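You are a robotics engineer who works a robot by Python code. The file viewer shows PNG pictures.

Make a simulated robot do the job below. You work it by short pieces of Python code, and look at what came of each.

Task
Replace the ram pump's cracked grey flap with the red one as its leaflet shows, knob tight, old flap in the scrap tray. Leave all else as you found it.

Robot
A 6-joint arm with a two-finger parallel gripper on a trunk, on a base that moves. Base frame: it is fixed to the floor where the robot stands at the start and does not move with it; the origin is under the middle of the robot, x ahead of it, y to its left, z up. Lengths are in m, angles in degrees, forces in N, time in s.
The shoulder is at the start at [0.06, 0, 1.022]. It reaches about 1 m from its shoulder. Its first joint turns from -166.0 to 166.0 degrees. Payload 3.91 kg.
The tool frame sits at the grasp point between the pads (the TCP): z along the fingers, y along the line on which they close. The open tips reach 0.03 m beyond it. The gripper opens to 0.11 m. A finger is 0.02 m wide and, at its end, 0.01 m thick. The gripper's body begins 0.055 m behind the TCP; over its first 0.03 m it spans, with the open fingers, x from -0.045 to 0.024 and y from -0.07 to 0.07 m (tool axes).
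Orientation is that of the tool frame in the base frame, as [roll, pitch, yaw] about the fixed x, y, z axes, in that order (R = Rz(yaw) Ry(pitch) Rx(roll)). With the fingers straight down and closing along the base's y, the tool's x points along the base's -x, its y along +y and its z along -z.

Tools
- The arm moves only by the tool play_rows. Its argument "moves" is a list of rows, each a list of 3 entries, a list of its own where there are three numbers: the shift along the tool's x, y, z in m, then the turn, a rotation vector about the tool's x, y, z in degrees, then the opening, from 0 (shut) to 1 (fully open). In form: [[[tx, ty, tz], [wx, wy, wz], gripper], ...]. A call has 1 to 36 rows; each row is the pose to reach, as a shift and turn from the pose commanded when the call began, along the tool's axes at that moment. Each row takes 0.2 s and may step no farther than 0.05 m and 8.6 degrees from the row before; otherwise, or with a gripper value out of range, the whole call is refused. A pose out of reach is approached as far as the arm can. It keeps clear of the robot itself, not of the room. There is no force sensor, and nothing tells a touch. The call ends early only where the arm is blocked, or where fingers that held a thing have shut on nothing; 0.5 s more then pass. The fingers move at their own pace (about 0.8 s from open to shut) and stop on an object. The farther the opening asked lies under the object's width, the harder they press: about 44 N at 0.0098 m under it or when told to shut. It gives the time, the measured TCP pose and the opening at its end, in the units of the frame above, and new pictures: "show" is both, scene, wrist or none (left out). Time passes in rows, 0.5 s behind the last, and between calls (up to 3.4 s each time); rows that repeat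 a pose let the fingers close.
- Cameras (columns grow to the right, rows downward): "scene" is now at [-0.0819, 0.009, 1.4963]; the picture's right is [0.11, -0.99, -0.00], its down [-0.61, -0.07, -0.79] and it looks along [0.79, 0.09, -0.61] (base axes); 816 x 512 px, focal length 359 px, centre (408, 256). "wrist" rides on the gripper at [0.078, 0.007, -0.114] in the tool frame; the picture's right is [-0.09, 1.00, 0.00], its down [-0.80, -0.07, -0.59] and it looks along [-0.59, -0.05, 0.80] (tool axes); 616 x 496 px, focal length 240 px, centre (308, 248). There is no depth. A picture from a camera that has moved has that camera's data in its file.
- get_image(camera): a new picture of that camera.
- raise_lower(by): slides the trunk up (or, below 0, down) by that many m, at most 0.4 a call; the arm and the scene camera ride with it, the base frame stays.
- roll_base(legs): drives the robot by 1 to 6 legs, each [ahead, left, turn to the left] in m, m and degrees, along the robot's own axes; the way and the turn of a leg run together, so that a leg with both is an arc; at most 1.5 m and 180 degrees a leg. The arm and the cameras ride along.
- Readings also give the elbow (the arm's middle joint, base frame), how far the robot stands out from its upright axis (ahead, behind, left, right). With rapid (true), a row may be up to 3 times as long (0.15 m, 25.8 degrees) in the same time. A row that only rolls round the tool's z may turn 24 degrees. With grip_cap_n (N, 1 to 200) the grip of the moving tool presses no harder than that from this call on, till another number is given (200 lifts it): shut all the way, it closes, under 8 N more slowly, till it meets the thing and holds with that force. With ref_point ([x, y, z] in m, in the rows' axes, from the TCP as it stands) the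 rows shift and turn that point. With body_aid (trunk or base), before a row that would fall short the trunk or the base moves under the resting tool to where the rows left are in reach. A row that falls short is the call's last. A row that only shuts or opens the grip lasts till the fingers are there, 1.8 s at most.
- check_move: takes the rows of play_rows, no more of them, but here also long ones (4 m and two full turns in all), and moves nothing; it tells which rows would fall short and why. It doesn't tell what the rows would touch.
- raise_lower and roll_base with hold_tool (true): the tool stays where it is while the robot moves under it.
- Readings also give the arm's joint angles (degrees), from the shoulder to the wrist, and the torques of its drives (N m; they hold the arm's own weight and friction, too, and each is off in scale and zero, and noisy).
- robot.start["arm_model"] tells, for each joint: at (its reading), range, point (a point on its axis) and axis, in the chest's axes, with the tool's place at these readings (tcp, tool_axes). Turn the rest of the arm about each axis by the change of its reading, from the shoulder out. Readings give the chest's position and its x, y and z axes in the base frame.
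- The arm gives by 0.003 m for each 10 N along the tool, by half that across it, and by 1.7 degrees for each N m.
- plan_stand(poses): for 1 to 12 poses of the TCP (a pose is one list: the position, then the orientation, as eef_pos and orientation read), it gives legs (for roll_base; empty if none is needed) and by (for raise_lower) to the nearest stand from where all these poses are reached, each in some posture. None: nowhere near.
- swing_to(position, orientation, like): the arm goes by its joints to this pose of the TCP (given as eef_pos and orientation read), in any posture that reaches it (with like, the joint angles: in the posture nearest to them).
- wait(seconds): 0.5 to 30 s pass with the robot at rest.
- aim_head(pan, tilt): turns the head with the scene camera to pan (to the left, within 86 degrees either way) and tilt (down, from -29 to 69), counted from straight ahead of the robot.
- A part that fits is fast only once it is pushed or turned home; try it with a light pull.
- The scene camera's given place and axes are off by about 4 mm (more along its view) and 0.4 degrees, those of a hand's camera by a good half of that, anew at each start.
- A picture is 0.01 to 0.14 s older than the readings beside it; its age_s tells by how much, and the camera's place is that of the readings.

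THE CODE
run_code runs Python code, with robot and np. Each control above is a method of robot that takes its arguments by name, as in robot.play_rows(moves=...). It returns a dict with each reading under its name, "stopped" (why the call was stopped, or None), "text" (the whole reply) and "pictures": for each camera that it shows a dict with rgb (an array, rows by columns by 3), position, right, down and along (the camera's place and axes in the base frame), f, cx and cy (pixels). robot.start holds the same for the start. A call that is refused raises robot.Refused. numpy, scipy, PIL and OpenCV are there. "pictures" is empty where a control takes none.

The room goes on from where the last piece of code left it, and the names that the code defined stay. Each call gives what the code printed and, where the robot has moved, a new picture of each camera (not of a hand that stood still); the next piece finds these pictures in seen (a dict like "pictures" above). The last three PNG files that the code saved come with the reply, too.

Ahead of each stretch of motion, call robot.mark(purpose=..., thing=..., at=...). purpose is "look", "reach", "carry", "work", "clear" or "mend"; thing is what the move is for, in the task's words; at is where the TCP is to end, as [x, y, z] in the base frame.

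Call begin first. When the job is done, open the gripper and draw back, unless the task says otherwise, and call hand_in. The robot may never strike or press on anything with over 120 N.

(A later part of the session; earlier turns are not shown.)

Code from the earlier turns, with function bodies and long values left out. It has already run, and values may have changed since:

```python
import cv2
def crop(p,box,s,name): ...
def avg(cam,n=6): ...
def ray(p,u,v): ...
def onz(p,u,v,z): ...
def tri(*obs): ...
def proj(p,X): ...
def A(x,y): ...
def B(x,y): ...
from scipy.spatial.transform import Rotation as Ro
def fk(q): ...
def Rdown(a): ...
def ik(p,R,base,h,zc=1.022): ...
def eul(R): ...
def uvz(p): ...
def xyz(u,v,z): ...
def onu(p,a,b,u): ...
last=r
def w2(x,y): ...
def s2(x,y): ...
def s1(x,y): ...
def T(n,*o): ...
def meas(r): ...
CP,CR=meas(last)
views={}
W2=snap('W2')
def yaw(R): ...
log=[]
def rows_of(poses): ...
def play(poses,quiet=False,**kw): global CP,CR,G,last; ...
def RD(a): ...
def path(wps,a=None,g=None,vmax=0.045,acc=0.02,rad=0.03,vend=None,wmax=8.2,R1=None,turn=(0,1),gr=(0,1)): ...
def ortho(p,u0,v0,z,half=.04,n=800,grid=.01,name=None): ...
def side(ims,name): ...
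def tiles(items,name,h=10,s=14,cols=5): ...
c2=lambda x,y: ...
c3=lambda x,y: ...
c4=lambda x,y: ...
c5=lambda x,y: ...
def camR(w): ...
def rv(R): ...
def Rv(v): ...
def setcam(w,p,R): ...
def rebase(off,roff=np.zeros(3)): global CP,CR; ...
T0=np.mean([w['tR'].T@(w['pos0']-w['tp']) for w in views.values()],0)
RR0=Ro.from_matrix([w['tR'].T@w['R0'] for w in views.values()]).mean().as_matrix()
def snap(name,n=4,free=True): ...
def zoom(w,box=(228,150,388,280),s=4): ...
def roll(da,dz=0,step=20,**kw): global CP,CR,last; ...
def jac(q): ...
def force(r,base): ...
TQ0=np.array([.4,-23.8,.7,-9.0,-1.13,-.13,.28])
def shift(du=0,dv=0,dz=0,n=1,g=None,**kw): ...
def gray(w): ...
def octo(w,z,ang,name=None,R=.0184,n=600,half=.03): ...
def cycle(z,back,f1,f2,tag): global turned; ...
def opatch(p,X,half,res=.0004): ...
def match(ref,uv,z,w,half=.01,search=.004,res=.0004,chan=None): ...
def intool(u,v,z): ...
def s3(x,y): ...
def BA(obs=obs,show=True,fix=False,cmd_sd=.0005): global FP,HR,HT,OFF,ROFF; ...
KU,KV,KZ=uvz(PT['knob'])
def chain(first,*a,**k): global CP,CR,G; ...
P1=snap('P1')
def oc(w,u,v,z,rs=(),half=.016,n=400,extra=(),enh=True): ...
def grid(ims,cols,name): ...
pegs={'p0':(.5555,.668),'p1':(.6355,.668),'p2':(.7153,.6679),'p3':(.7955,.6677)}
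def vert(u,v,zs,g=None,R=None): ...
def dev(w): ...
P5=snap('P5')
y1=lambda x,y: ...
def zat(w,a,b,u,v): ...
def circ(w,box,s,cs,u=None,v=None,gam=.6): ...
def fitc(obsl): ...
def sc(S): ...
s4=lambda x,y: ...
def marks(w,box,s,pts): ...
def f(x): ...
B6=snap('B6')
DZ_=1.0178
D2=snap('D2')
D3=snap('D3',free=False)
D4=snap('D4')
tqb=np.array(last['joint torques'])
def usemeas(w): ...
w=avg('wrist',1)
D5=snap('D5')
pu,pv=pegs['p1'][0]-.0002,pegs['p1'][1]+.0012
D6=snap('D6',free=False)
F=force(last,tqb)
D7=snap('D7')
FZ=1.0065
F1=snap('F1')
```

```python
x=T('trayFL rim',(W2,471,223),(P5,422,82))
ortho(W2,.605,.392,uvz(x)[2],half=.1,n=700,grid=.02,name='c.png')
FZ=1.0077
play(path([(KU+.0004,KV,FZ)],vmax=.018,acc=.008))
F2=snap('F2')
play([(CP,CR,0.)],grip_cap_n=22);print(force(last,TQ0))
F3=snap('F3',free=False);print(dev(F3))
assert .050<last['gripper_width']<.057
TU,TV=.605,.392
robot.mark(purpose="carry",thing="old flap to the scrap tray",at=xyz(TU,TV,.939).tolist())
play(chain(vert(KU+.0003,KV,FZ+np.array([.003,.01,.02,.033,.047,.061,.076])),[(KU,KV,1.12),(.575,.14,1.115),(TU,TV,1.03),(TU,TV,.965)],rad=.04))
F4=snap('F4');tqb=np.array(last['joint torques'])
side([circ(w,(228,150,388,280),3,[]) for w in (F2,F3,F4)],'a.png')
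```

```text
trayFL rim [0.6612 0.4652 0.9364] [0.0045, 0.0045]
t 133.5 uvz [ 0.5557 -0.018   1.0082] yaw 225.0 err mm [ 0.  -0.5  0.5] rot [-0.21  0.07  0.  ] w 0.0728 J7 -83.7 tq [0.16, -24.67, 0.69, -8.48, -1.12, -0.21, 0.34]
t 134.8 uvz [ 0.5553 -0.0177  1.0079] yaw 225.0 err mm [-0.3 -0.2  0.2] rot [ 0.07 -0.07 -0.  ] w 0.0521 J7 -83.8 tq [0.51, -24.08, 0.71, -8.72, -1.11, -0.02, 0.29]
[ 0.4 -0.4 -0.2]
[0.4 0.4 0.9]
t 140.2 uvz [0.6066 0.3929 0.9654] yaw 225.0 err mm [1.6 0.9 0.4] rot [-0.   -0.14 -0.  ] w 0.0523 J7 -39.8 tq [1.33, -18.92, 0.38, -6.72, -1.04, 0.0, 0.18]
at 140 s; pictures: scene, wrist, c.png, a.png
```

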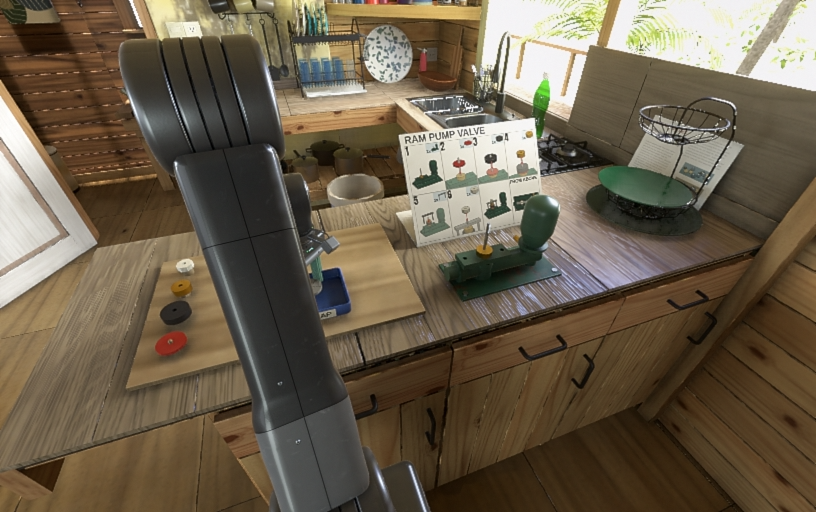

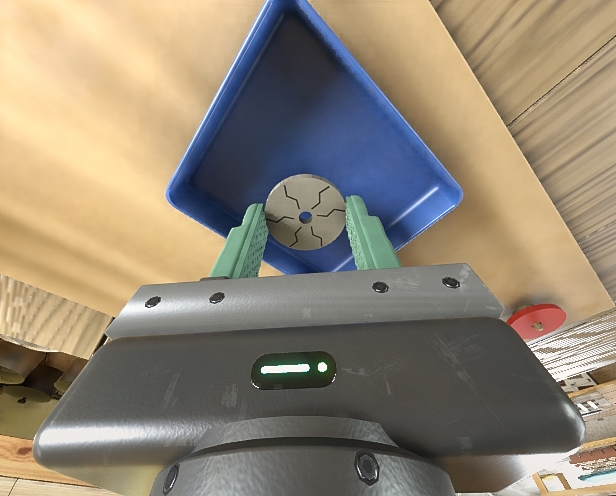

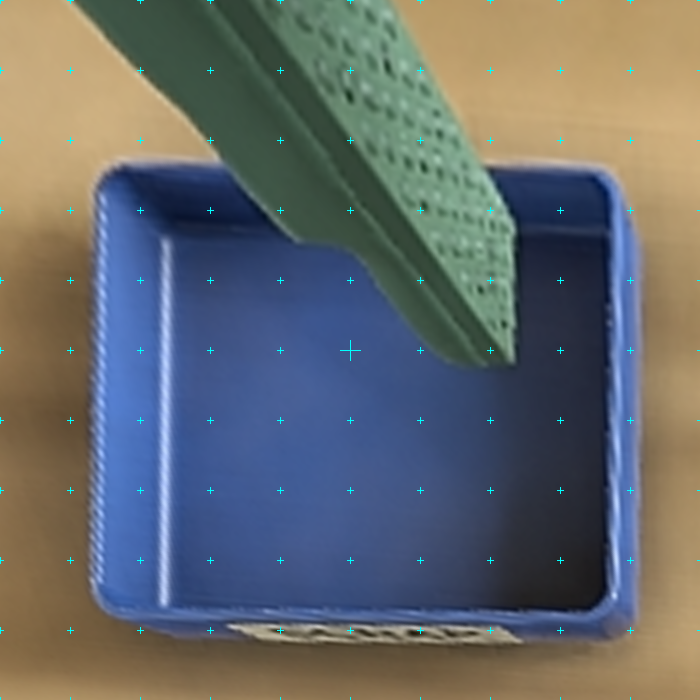

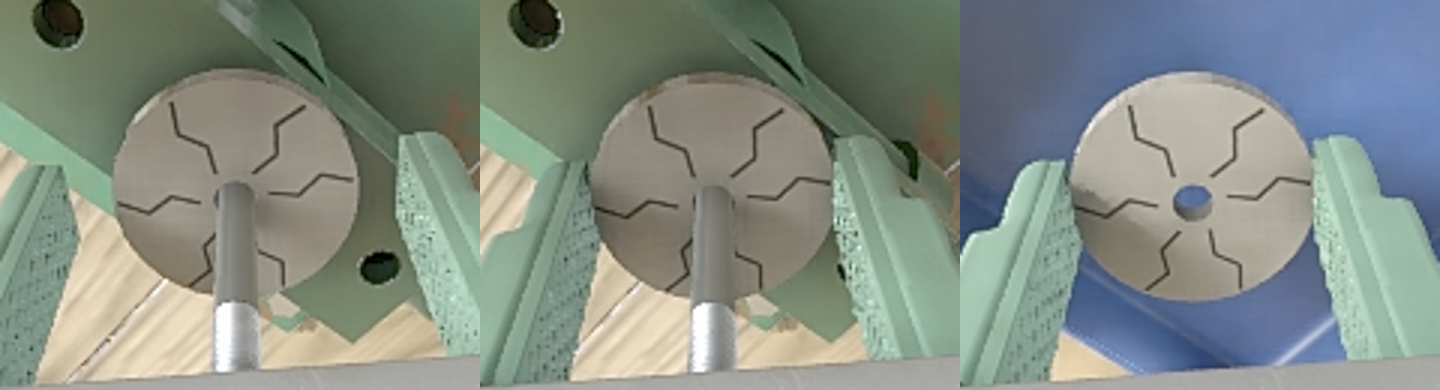

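```python
TU,TV=.597,.393
play([(xyz(.601,.3925,.959),CR,0.)]+vert(TU,TV,[.950,.943,.9388]))
F5=snap('F5',free=False);print(dev(F5),force(last,tqb))
play([(CP,CR,.62)])
F6=snap('F6')
RZ=.9187+(FZ-.980)
robot.mark(purpose="reach",thing="red flap",at=xyz(*pegs['p0'],RZ).tolist())
play(chain(vert(TU,TV,[.946,.962]),[(TU,TV,1.01),(*pegs['p0'],1.02),(*pegs['p0'],.98)],g=.65,rad=.03))
R1=snap('R1');print(dev(R1));tqb=np.array(last['joint torques'])
side([circ(w,(228,150,388,280),4,[]) for w in (F5,F6)],'a.png')
usemeas(R1)
side([oc(w,*pegs['p0'],.9237,[.027,.0047],half=.035,n=480,extra=[(.9295,.0015)],enh=False) for w in (R1,P1,F4)],'b.png')
```

```text
t 141.3 uvz [0.598  0.3928 0.9412] yaw 225.0 err mm [ 1.  -0.2  2.4] rot [0.14 0.   0.  ] w 0.0523 J7 -39.7 tq [0.92, -16.34, 0.51, -5.58, -0.41, -0.19, 0.17]
[ 0.8 -0.1  2.5] [-0.6 -1.7  6. ]
t 142.1 uvz [0.598  0.3931 0.9412] yaw 225.0 err mm [1.  0.1 2.4] rot [0.14 0.   0.  ] w 0.0681 J7 -39.7 tq [0.48, -16.51, 0.93, -4.92, -0.67, -0.08, 0.3]
t 145.1 uvz [0.5554 0.6693 0.9795] yaw 225.0 err mm [ 0.1  1.3 -0.5] rot [-0.14 -0.14 -0.  ] w 0.0714 J7 -7.0 tq [0.17, -19.17, 0.8, -8.11, -1.06, -0.06, 0.34]
[ 0.5  1.2 -0.8]
at 145 s; pictures: scene, wrist, a.png, b.png
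```

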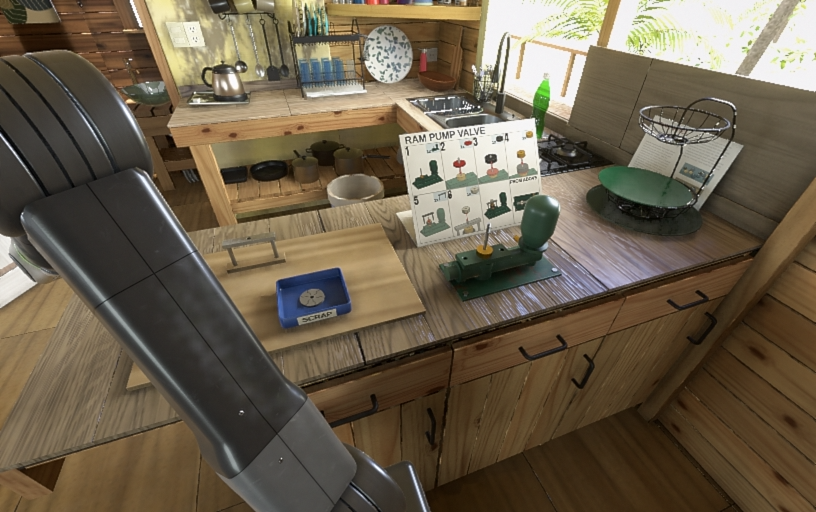

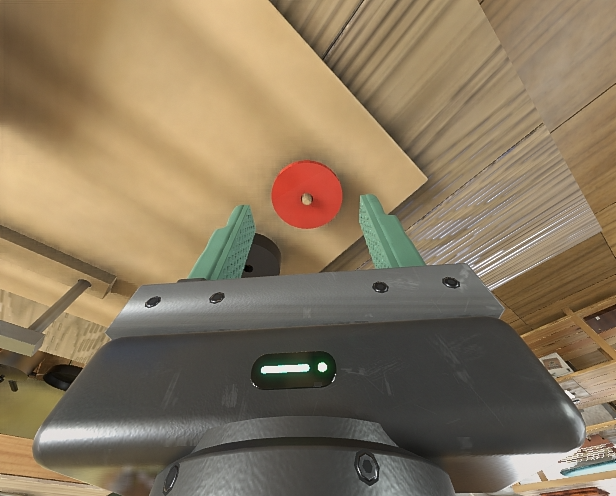

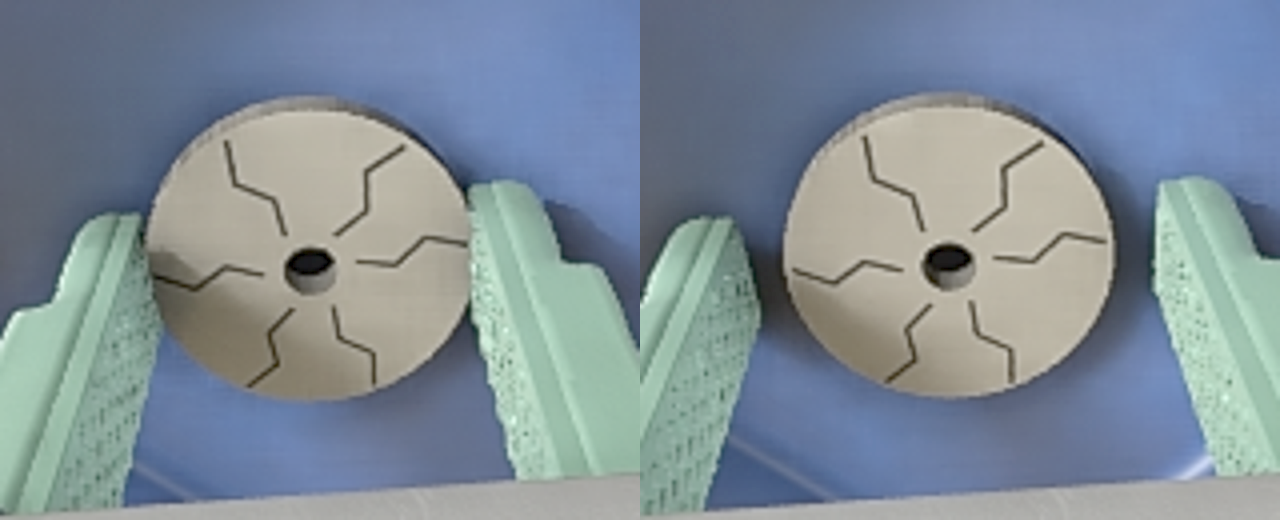

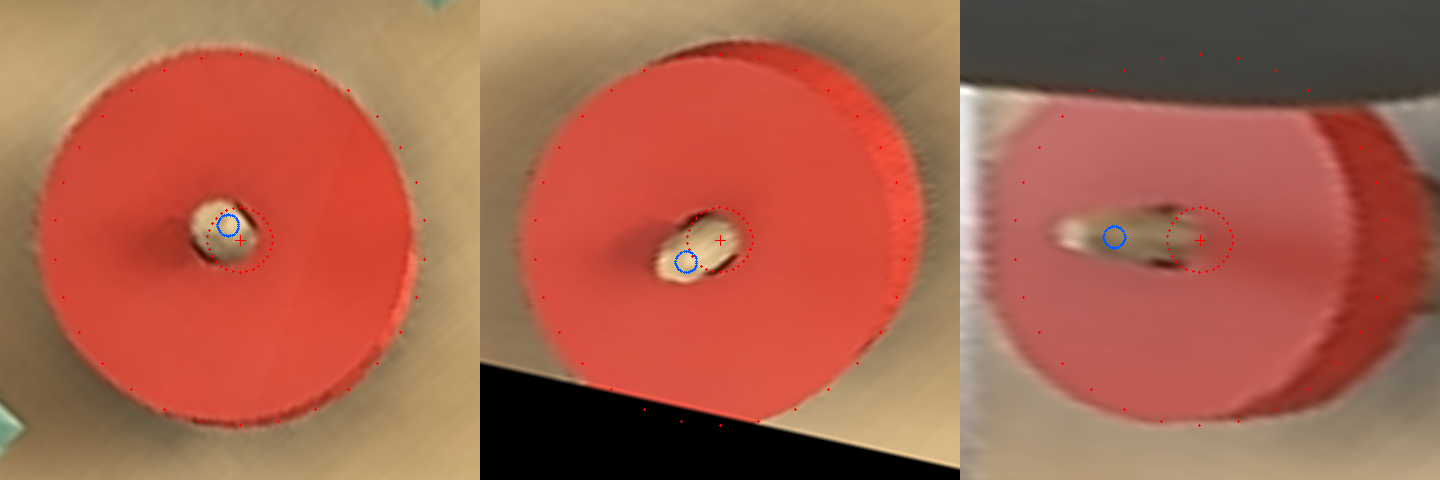

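```python
pu,pv=.5553,.6686;RZ=.947
play(path([(pu,pv,RZ)],vmax=.016,acc=.008))
R2=snap('R2')
play([(CP,CR,0.)],grip_cap_n=30);print(force(last,tqb))
R3=snap('R3',free=False);print(dev(R3))
assert .050<last['gripper_width']<.057
robot.mark(purpose="carry",thing="red flap",at=xyz(KU,KV,1.007).tolist())
play(chain(vert(pu,pv,RZ+np.array([.003,.01,.021])),[(pu,pv,1.04),(.565,.14,1.12),(KU,KV,1.125),(KU,KV,1.088)],rad=.04))
R4=snap('R4');print(dev(R4))
side([circ(w,(228,150,388,280),3,[],gam=1) for w in (R2,R3,R4)],'a.png')
tiles([(R3,305.5,218.5,''),(R4,305.5,218.5,''),(F4,305.5,218.5,'')],'b.png',h=14)
```

```text
t 146.4 uvz [0.5564 0.6694 0.9468] yaw 225.0 err mm [ 1.1  0.8 -0.2] rot [-0.14 -0.14 -0.  ] w 0.0714 J7 -7.0 tq [0.33, -20.4, 0.24, -7.1, -1.01, -0.13, 0.26]
t 148.1 uvz [0.5578 0.6693 0.9475] yaw 225.0 err mm [2.5 0.7 0.5] rot [-0.28  0.14  0.  ] w 0.0519 J7 -7.0 tq [0.83, -20.06, 0.96, -6.76, -0.99, -0.05, 0.23]
[0.4 0.7 0.6]
[1.5 0.8 0.1]
t 153.8 uvz [ 0.5543 -0.0176  1.0887] yaw 225.0 err mm [-0.9 -0.1  0.7] rot [-0.14  0.14 -0.  ] w 0.0519 J7 -83.7 tq [0.65, -24.01, 0.57, -9.12, -1.21, -0.03, 0.26]
[-0.6  0.2  0.6]
at 154 s; pictures: scene, wrist, a.png, b.png
```

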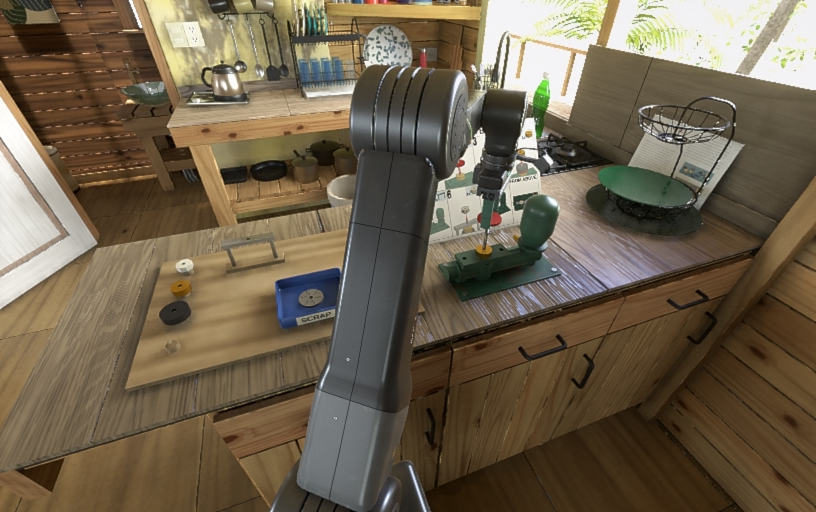

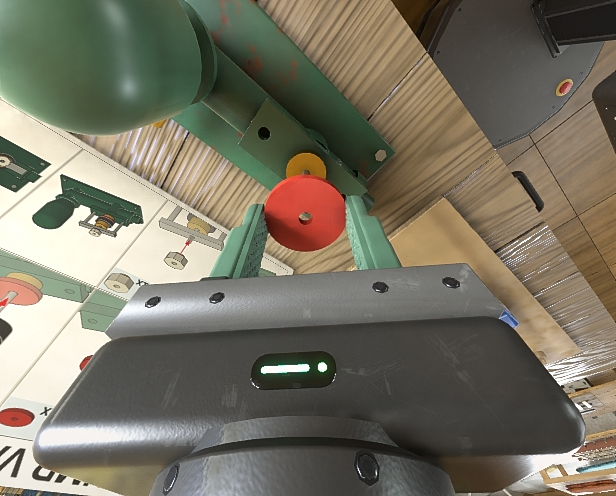

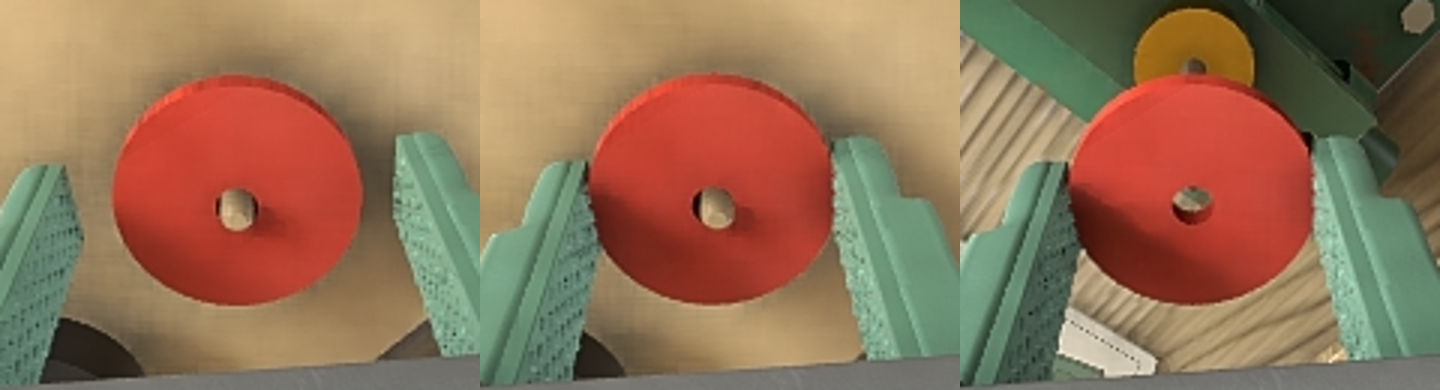

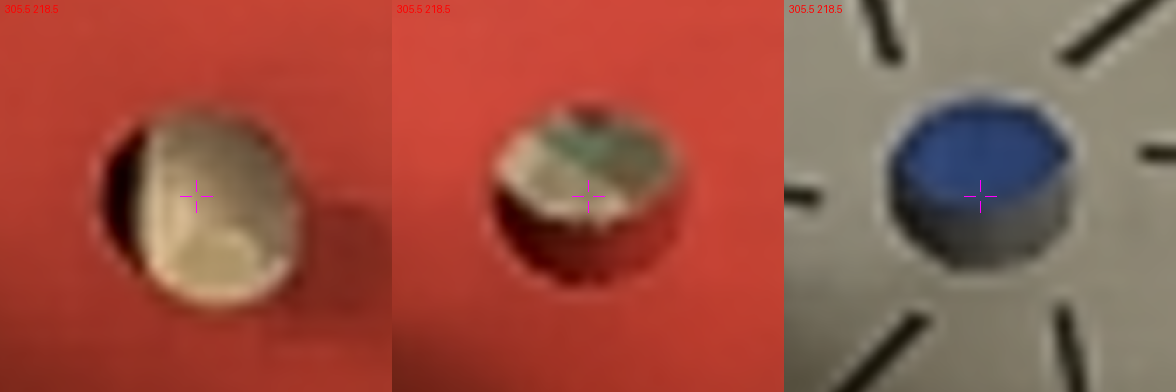

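```python
print('hole',intool(305.5,218.45,.022),intool(305.5,217.5,.0236))
def blob(w,X,r,dark=True):
    c=uvz(X);a=opatch(w,X,r*1.7,.0002).mean(2);n=a.shape[0];g=(np.arange(n)+.5-n/2)*.0002;vv,uu=np.meshgrid(-g,-g);rr=np.hypot(uu,vv)
    bg=np.median(a[(rr>r*1.35)&(rr<r*1.7)]);m=((a<bg*.72)&(rr<r*1.5)).astype(np.uint8)
    cn=max(cv2.findContours(m,cv2.RETR_EXTERNAL,cv2.CHAIN_APPROX_NONE)[0],key=cv2.contourArea);(x,y),R_=cv2.minEnclosingCircle(cn)
    return np.array([-(y+.5-n/2),-(x+.5-n/2),R_])*.2
for n in ('B1','B3','D1','D3','F1','F3','R4'):
    w=views[n];usemeas(w);print(n,blob(w,xyz(KU,KV-.05,.9638),.0055).round(1),dev(w))
su,sv=KU+.0004,KV-.0001
play(vert(su,sv,[1.084,1.0805,1.078,1.075,1.072]))
R5=snap('R5',free=False);F=force(last,TQ0);print(dev(R5),F)
side([zoom(w) for w in (R4,R5)],'a.png')
```

```text
hole [ 0.0008 -0.0001  0.022 ] [ 0.0006 -0.0001  0.0236]
B1 [-0.6  0.3  5.8] [-0.9  0.8 -0.4]
B3 [0.7 0.4 5.8] [0.9 0.3 0.1]
D1 [0.5 0.1 5.8] [ 0.2  0.7 -0.3]
D3 [-0.6  0.7  5.8] [-0.6  0.6  0.6]
F1 [-0.5 -0.2  5.7] [-1.1  0.1  0.9]
F3 [ 0.3 -0.2  5.8] [0.4 0.4 0.9]
R4 [-0.2  0.2  5.8] [-0.6  0.2  0.6]
t 155.0 uvz [ 0.5561 -0.0175  1.0723] yaw 225.0 err mm [0.4 0.1 0.3] rot [-0.14  0.14 -0.  ] w 0.0519 J7 -83.7 tq [0.32, -24.65, -0.06, -8.81, -1.13, -0.12, 0.24]
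[ 0.7 -0.1  0.2] [ 0.1 -0.3 -0.7]
at 155 s; pictures: scene, wrist, a.png
```

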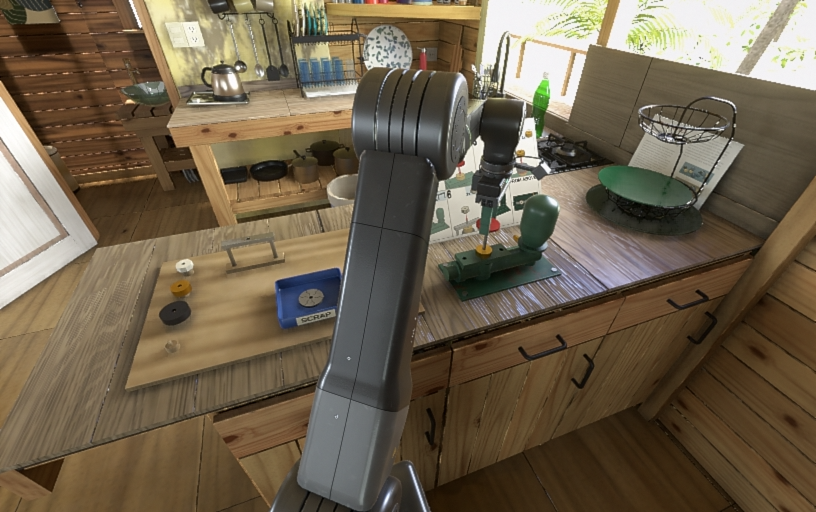

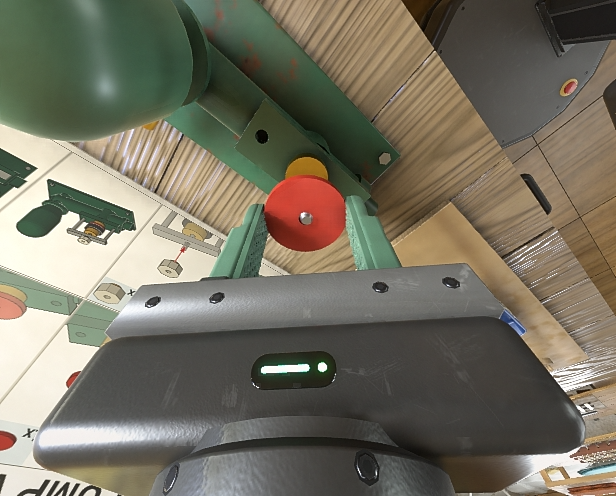

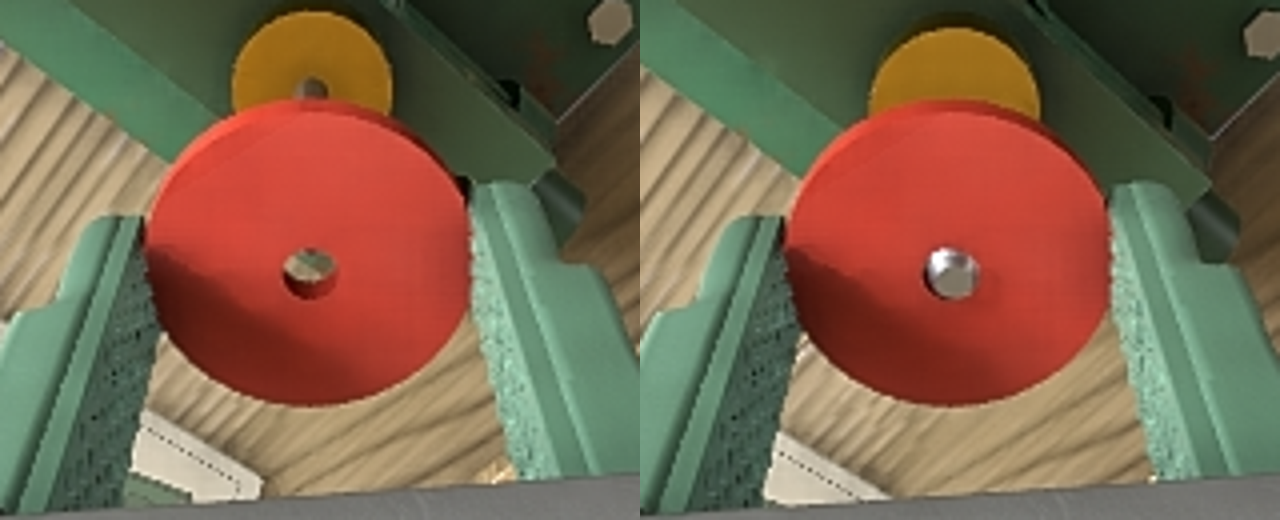

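```python
su,sv=KU,KV+.0003
play(vert(su,sv,[1.067,1.057,1.045,1.033,1.022,1.014,1.009,1.006]))
R6=snap('R6',free=False);F=force(last,TQ0);print(dev(R6),F)
side([zoom(w) for w in (F3,R6)],'a.png')
```

```text
t 157.1 uvz [ 0.5555 -0.017   1.0069] yaw 225.0 err mm [0.3 0.2 0.9] rot [-0.14  0.14 -0.  ] w 0.0519 J7 -83.6 tq [1.04, -23.9, 0.78, -8.88, -1.14, -0.05, 0.2]
[-0.3  0.6  1.1] [0.5 0.1 0. ]
at 157 s; pictures: scene, wrist, a.png
```

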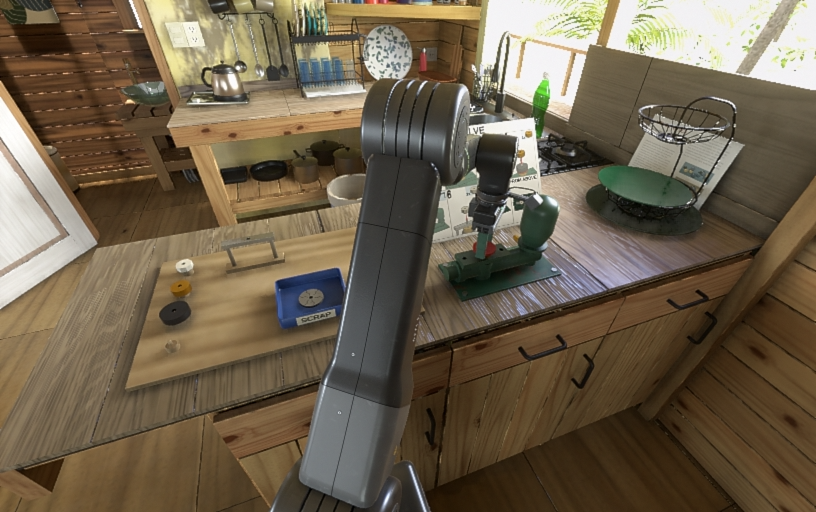

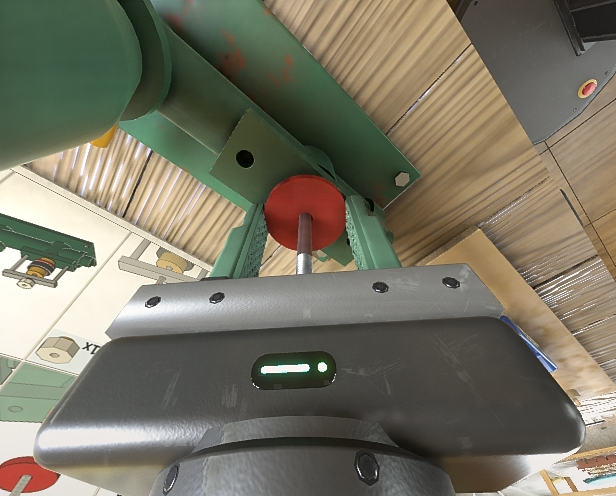

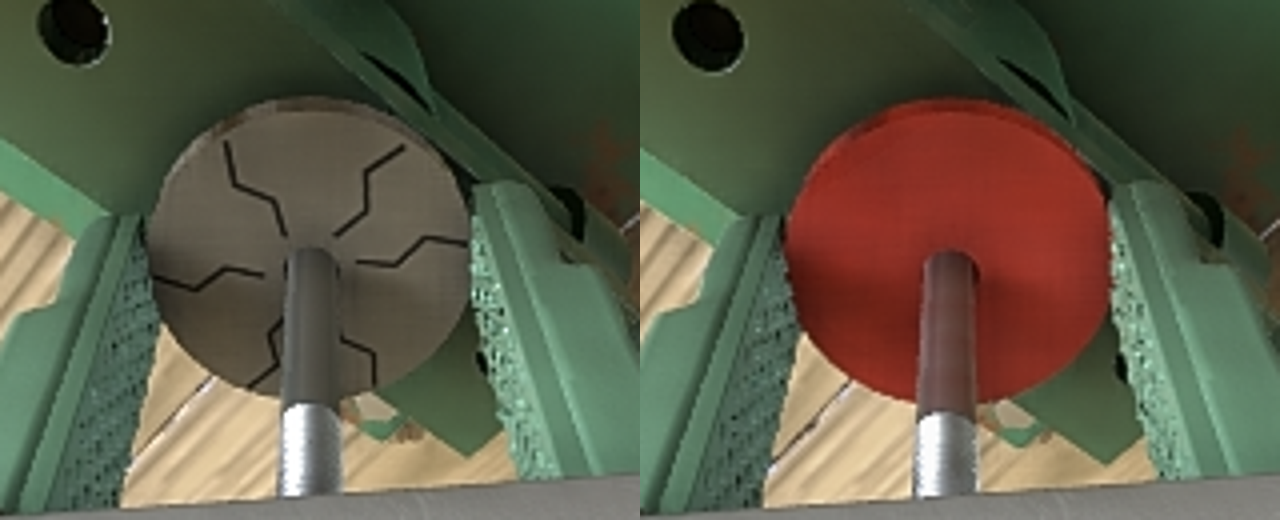

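```python
play(vert(su,sv,[1.0042]))
R7=snap('R7',free=False);F=force(last,TQ0);print(dev(R7),F)
play([(CP,CR,.65)])
R8=snap('R8')
pu,pv=pegs['p1'][0],pegs['p1'][1]+.0006
robot.mark(purpose="reach",thing="black weight",at=xyz(pu,pv,.951).tolist())
play(chain(vert(su,sv,[1.011,1.027]),[(KU,KV,1.125),(.575,.14,1.12),(pu,pv,1.04),(pu,pv,.985)],g=.66,rad=.03))
E1=snap('E1');print(dev(E1));tqb=np.array(last['joint torques'])
side([zoom(w) for w in (R7,R8)],'a.png')
usemeas(E1)
side([oc(E1,pu,pv,.9342,[.028,.0047],half=.035,n=700,enh=True)],'b.png')
```

```text
t 157.6 uvz [ 0.5557 -0.0177  1.0064] yaw 225.0 err mm [ 0.5 -0.5  2.2] rot [-0.21  0.21 -0.  ] w 0.0519 J7 -83.7 tq [-0.05, -21.45, 0.55, -7.92, -0.69, -0.1, 0.26]
[-0.1  0.   2.4] [-0.5 -0.7  3.6]
t 158.4 uvz [ 0.555  -0.0173  1.0044] yaw 225.1 err mm [-0.2 -0.1  0.2] rot [-0.28 -0.14  0.1 ] w 0.0712 J7 -83.7 tq [0.34, -24.71, 0.62, -8.48, -1.11, -0.18, 0.27]
t 164.0 uvz [0.6363 0.6672 0.985 ] yaw 224.9 err mm [ 0.7 -1.7 -0. ] rot [-0.14 -0.28 -0.1 ] w 0.0712 J7 -11.9 tq [0.26, -23.38, 0.8, -8.12, -0.98, 0.0, 0.28]
[ 0.5 -1.4  0.3]
at 164 s; pictures: scene, wrist, a.png, b.png
```

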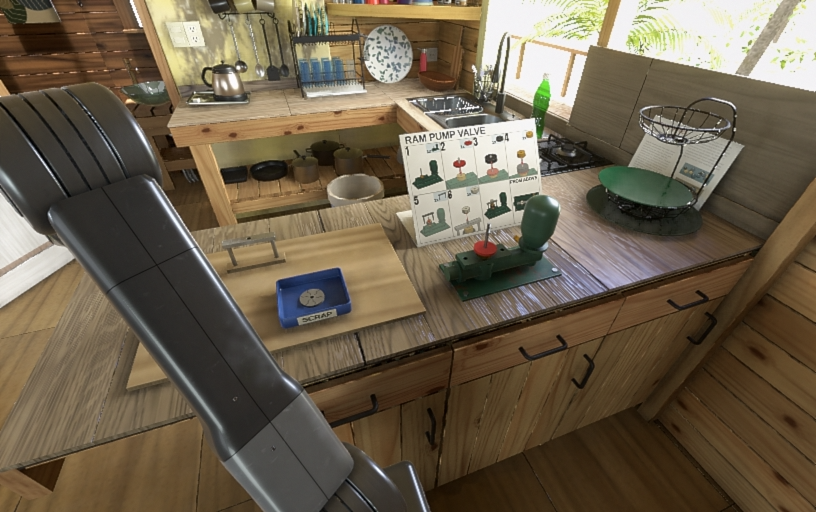

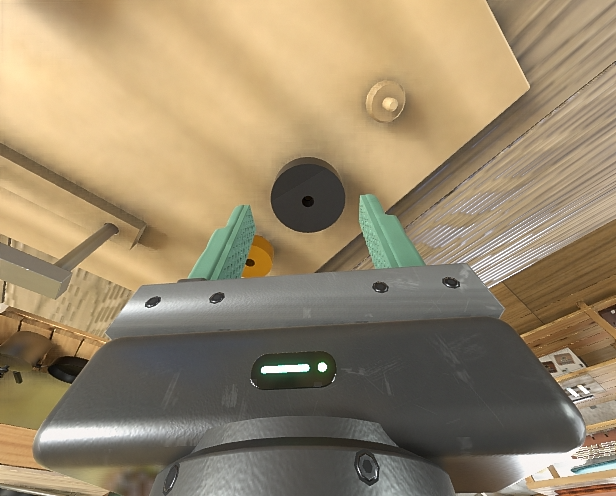

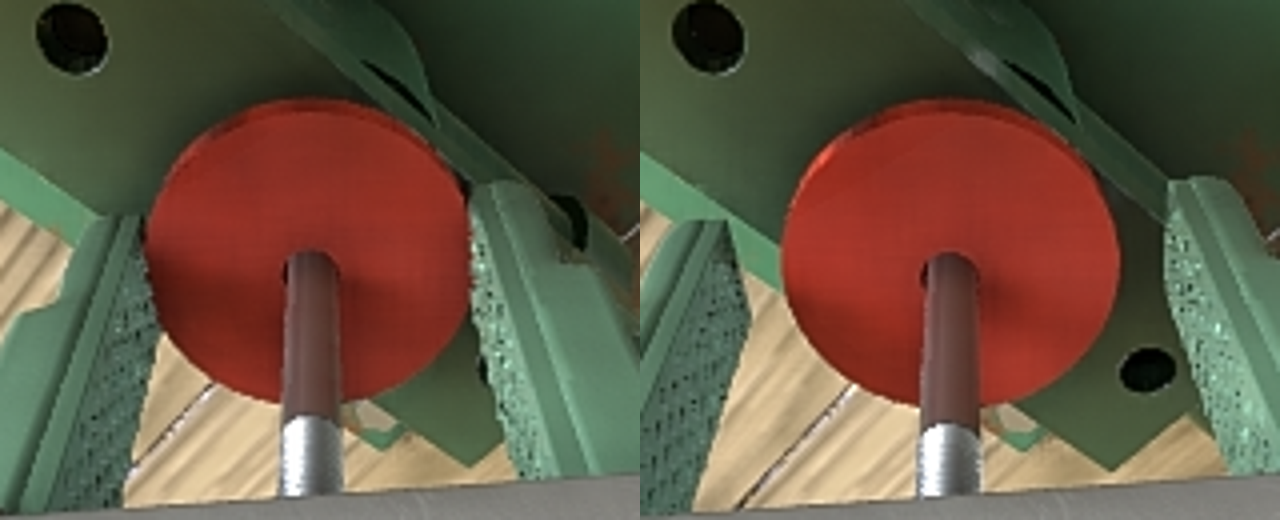

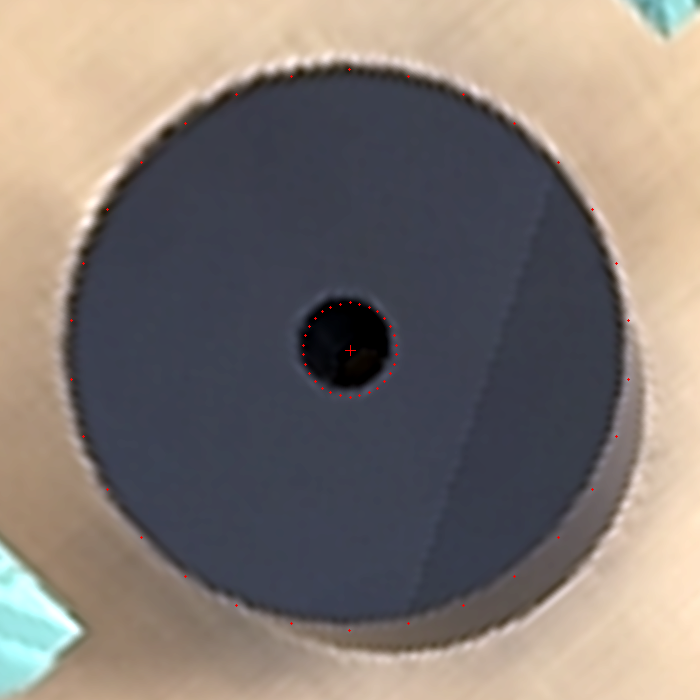

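```python
pv+=.0016
play(path([(pu,pv,.9518)],vmax=.016,acc=.008))
E2=snap('E2')
play([(CP,CR,0.)],grip_cap_n=44);print(force(last,tqb))
E3=snap('E3',free=False);print(dev(E3))
assert .053<last['gripper_width']<.058
robot.mark(purpose="carry",thing="black weight",at=xyz(KU,KV,DZ_).tolist())
play(chain(vert(pu,pv,.9518+np.array([.003,.01,.021])),[(pu,pv,1.04),(.575,.14,1.125),(su,sv,1.13),(su,sv,1.092)],rad=.04))
E4=snap('E4');print(dev(E4));usemeas(E4);print(blob(E4,xyz(KU,KV-.05,.9638),.0055))
side([circ(w,(228,150,388,280),3,[]) for w in (E2,E3,E4)],'a.png')
tiles([(D4,305.5,222.5,''),(E4,305.5,222.5,'')],'b.png',h=14)
```

```text
t 165.3 uvz [0.6352 0.6701 0.951 ] yaw 224.9 err mm [-0.4 -0.4 -0.8] rot [-0.14 -0.28 -0.1 ] w 0.0712 J7 -11.7 tq [0.61, -22.62, 0.59, -7.88, -1.09, -0.05, 0.22]
t 166.5 uvz [0.6353 0.6699 0.9512] yaw 224.9 err mm [-0.3 -0.6 -0.6] rot [-0.28  0.14 -0.1 ] w 0.0549 J7 -11.9 tq [0.73, -22.54, 0.48, -8.09, -1.2, -0.23, 0.26]
[-1.5  0.5  1.5]
[-0.1 -0.5 -0.1]
t 172.3 uvz [ 0.5565 -0.0169  1.0922] yaw 224.9 err mm [1.3 0.3 0.2] rot [-0.21  0.07 -0.1 ] w 0.0549 J7 -83.7 tq [1.05, -25.85, 0.82, -10.37, -1.29, 0.03, 0.25]
[ 0.5  0.3 -0. ]
[ 0.0321 -0.467   5.8726]
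at 172 s; pictures: scene, wrist, a.png, b.png
```

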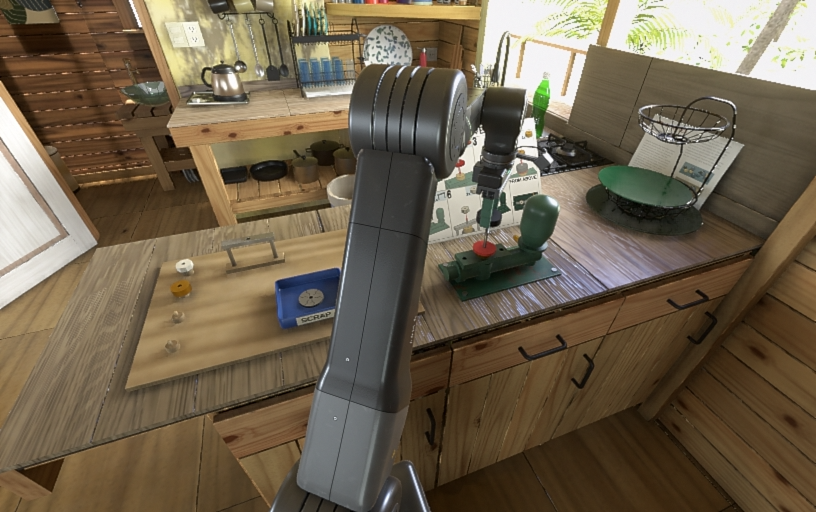

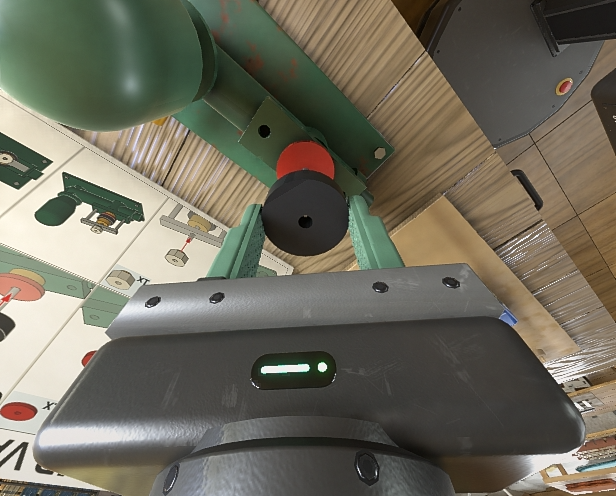

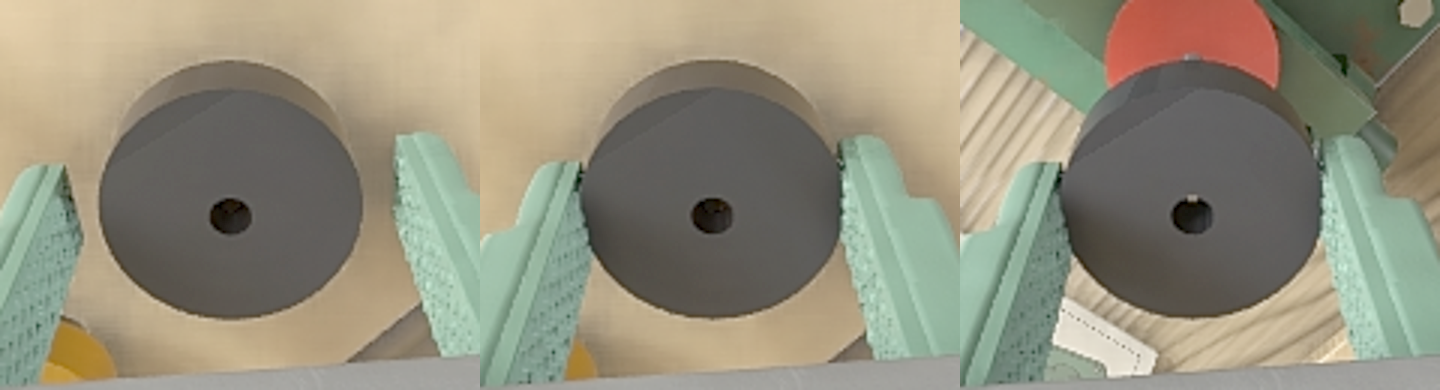

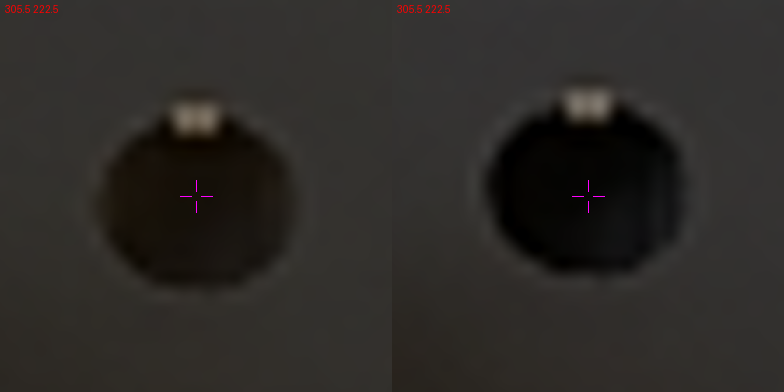

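```python
tqb=np.array(last['joint torques'])
play(vert(KU,KV,[1.088,1.085,1.0825,1.080,1.077]))
E5=snap('E5',free=False);F=force(last,tqb);print(dev(E5),F)
assert dev(E5)[2]<2 and F[2]<5
play(vert(KU,KV,[1.072,1.063,1.052,1.041,1.031,1.024,1.019,1.016]))
E6=snap('E6',free=False);F=force(last,TQ0);print(dev(E6),F)
side([circ(w,(228,150,388,280),3,[]) for w in (E5,E6,D3)],'a.png')
```

```text
t 173.7 uvz [ 0.5555 -0.0177  1.0769] yaw 224.9 err mm [ 0.3 -0.2 -0.1] rot [-0.21  0.07 -0.1 ] w 0.0549 J7 -83.7 tq [0.36, -25.48, 0.46, -10.43, -1.39, -0.03, 0.36]
[ 0.7 -0.1  0.1] [-0.3  0.2  0.1]
t 176.0 uvz [ 0.5557 -0.0181  1.0177] yaw 224.9 err mm [ 0.5 -0.7  1.7] rot [-0.14  0.14 -0.1 ] w 0.0542 J7 -83.8 tq [1.59, -25.16, 0.29, -9.59, -1.48, -0.12, 0.23]
[ 0.1 -0.7  0.7] [ 0.9  1.  -1.9]
at 176 s; pictures: scene, wrist, a.png
```

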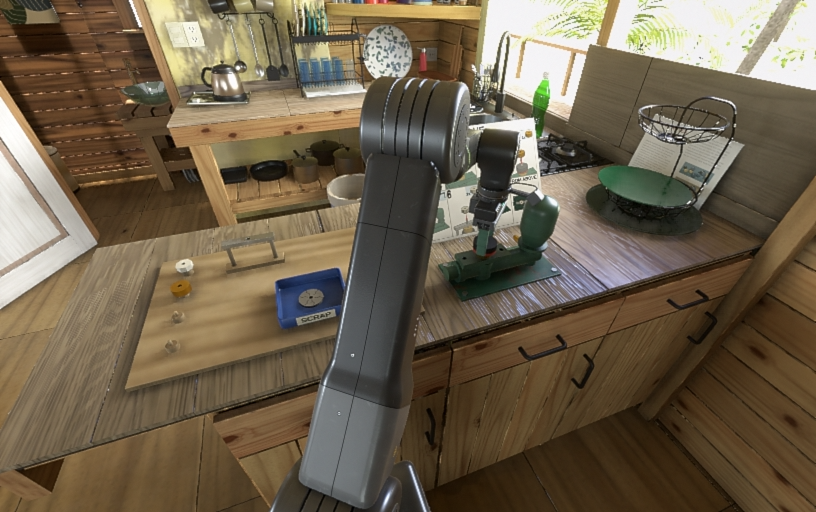

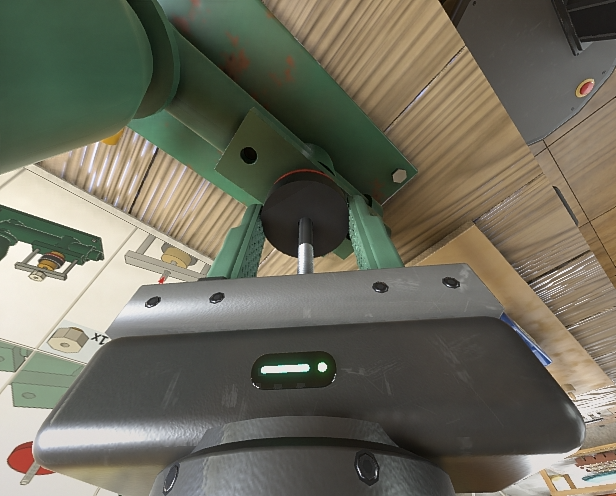

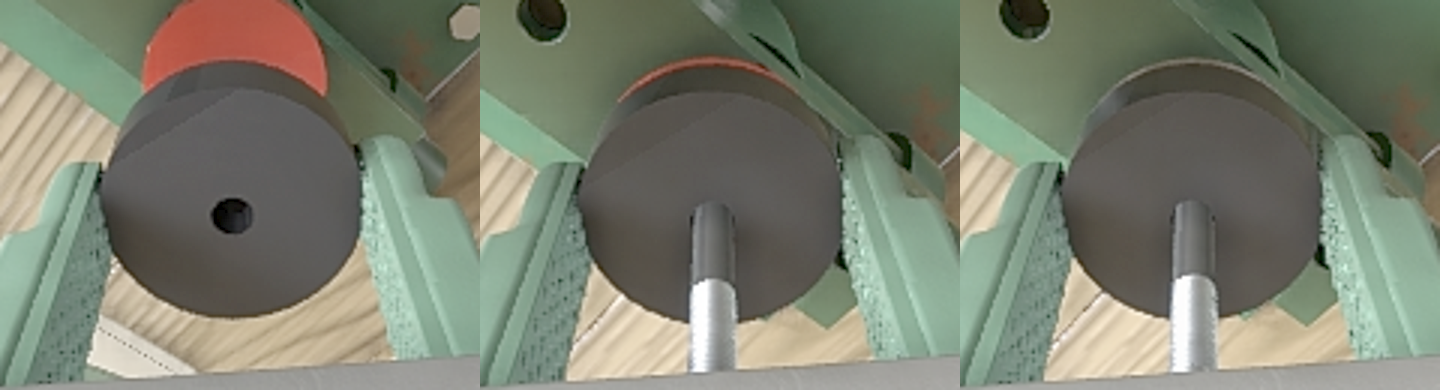

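```python
play(vert(KU,KV+.0003,[1.0138]))
E7=snap('E7',free=False);F=force(last,TQ0);print(dev(E7),F)
play([(CP,CR,.66)])
E8=snap('E8');print(dev(E8));usemeas(E8);usemeas(D2)
side([circ(w,(228,150,388,280),3,[(1.0,.028,'cyan')]) for w in (E7,E8,D2)],'a.png')
crop(avg('scene'),(450,210,530,280),10,'b.png')
```

```text
t 176.3 uvz [ 0.5549 -0.0174  1.0156] yaw 224.9 err mm [-0.4 -0.3  1.8] rot [-0.14  0.14 -0.1 ] w 0.0542 J7 -83.7 tq [0.42, -24.02, 0.67, -8.57, -1.21, -0.25, 0.29]
[-0.2 -0.6  1.6] [-0.   0.4  0.4]
t 176.9 uvz [ 0.5566 -0.0173  1.0141] yaw 224.9 err mm [ 1.4 -0.1  0.3] rot [-0.21  0.21 -0.1 ] w 0.0722 J7 -83.6 tq [0.93, -24.43, 0.18, -9.01, -1.05, -0.01, 0.24]
[ 0.5 -0.1  0.6]
at 177 s; pictures: scene, wrist, a.png, b.png
```

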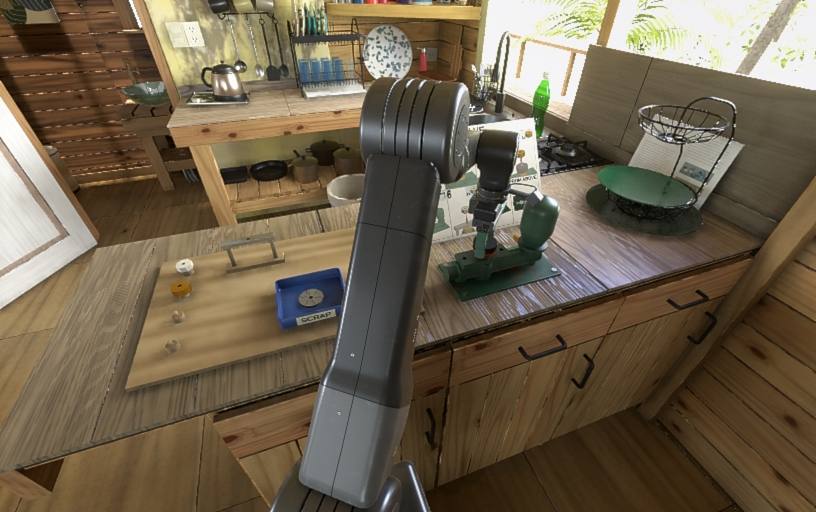

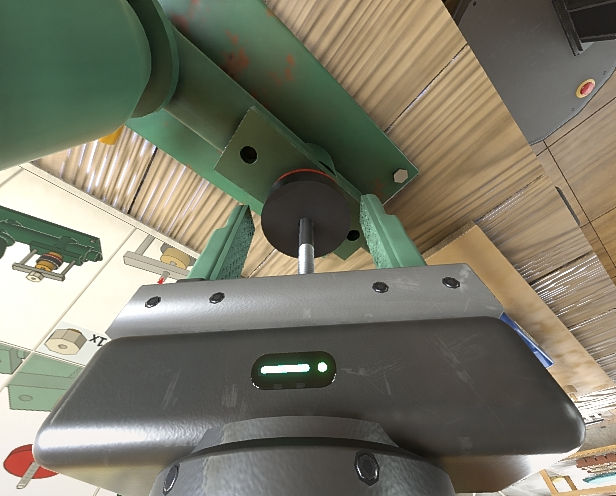

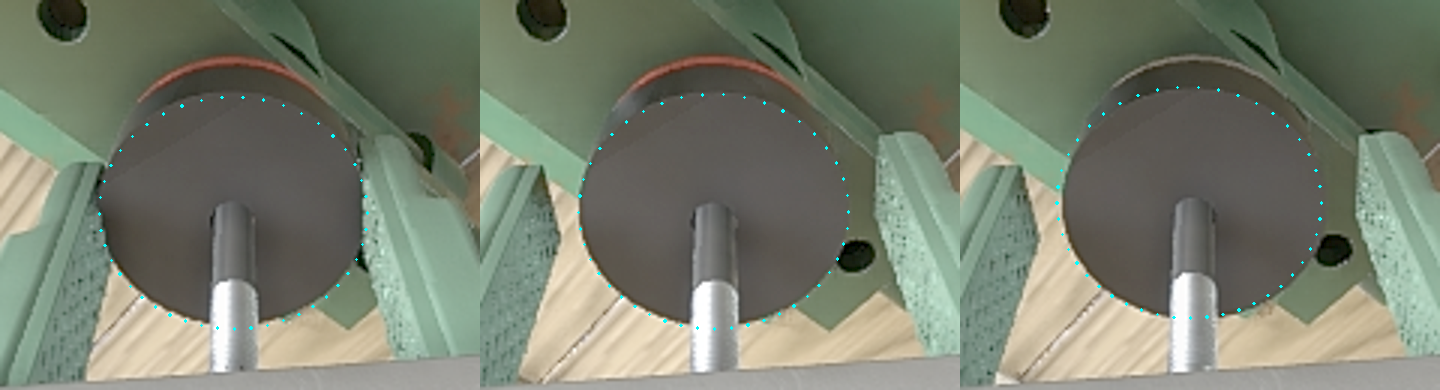

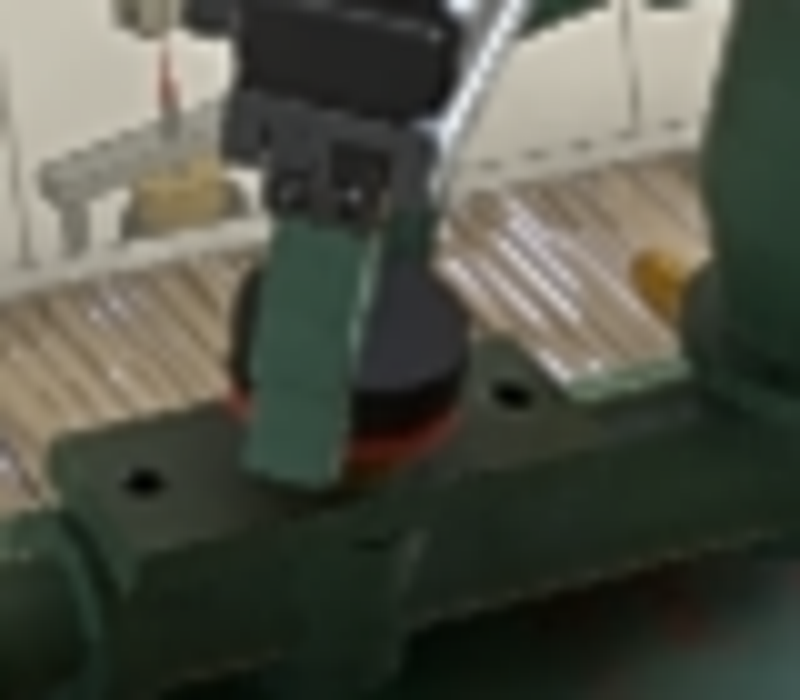

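```python
pu,pv=.7158,.6685
robot.mark(purpose="reach",thing="brass weight",at=xyz(pu,pv,.951).tolist())
play(chain(vert(KU,KV,[1.021,1.037]),[(KU,KV,1.125),(.585,.14,1.12),(pu,pv,1.05),(pu,pv,.985)],g=.52,gr=(.2,.9),rad=.03))
G1=snap('G1');print(dev(G1));tqb=np.array(last['joint torques']);usemeas(G1)
side([oc(G1,pu,pv,.935,[.020,.0047],half=.03,n=600,enh=True)],'b.png')
crop(avg('scene'),(450,210,530,280),10,'a.png')
```

```text
t 182.6 uvz [0.7156 0.6686 0.985 ] yaw 224.9 err mm [-0.2  0.1  0. ] rot [ 0.    0.28 -0.1 ] w 0.0571 J7 -15.8 tq [1.45, -27.05, 0.87, -8.32, -1.05, -0.14, 0.21]
[-0.1 -0.2 -0.2]
at 183 s; pictures: scene, wrist, b.png, a.png
```

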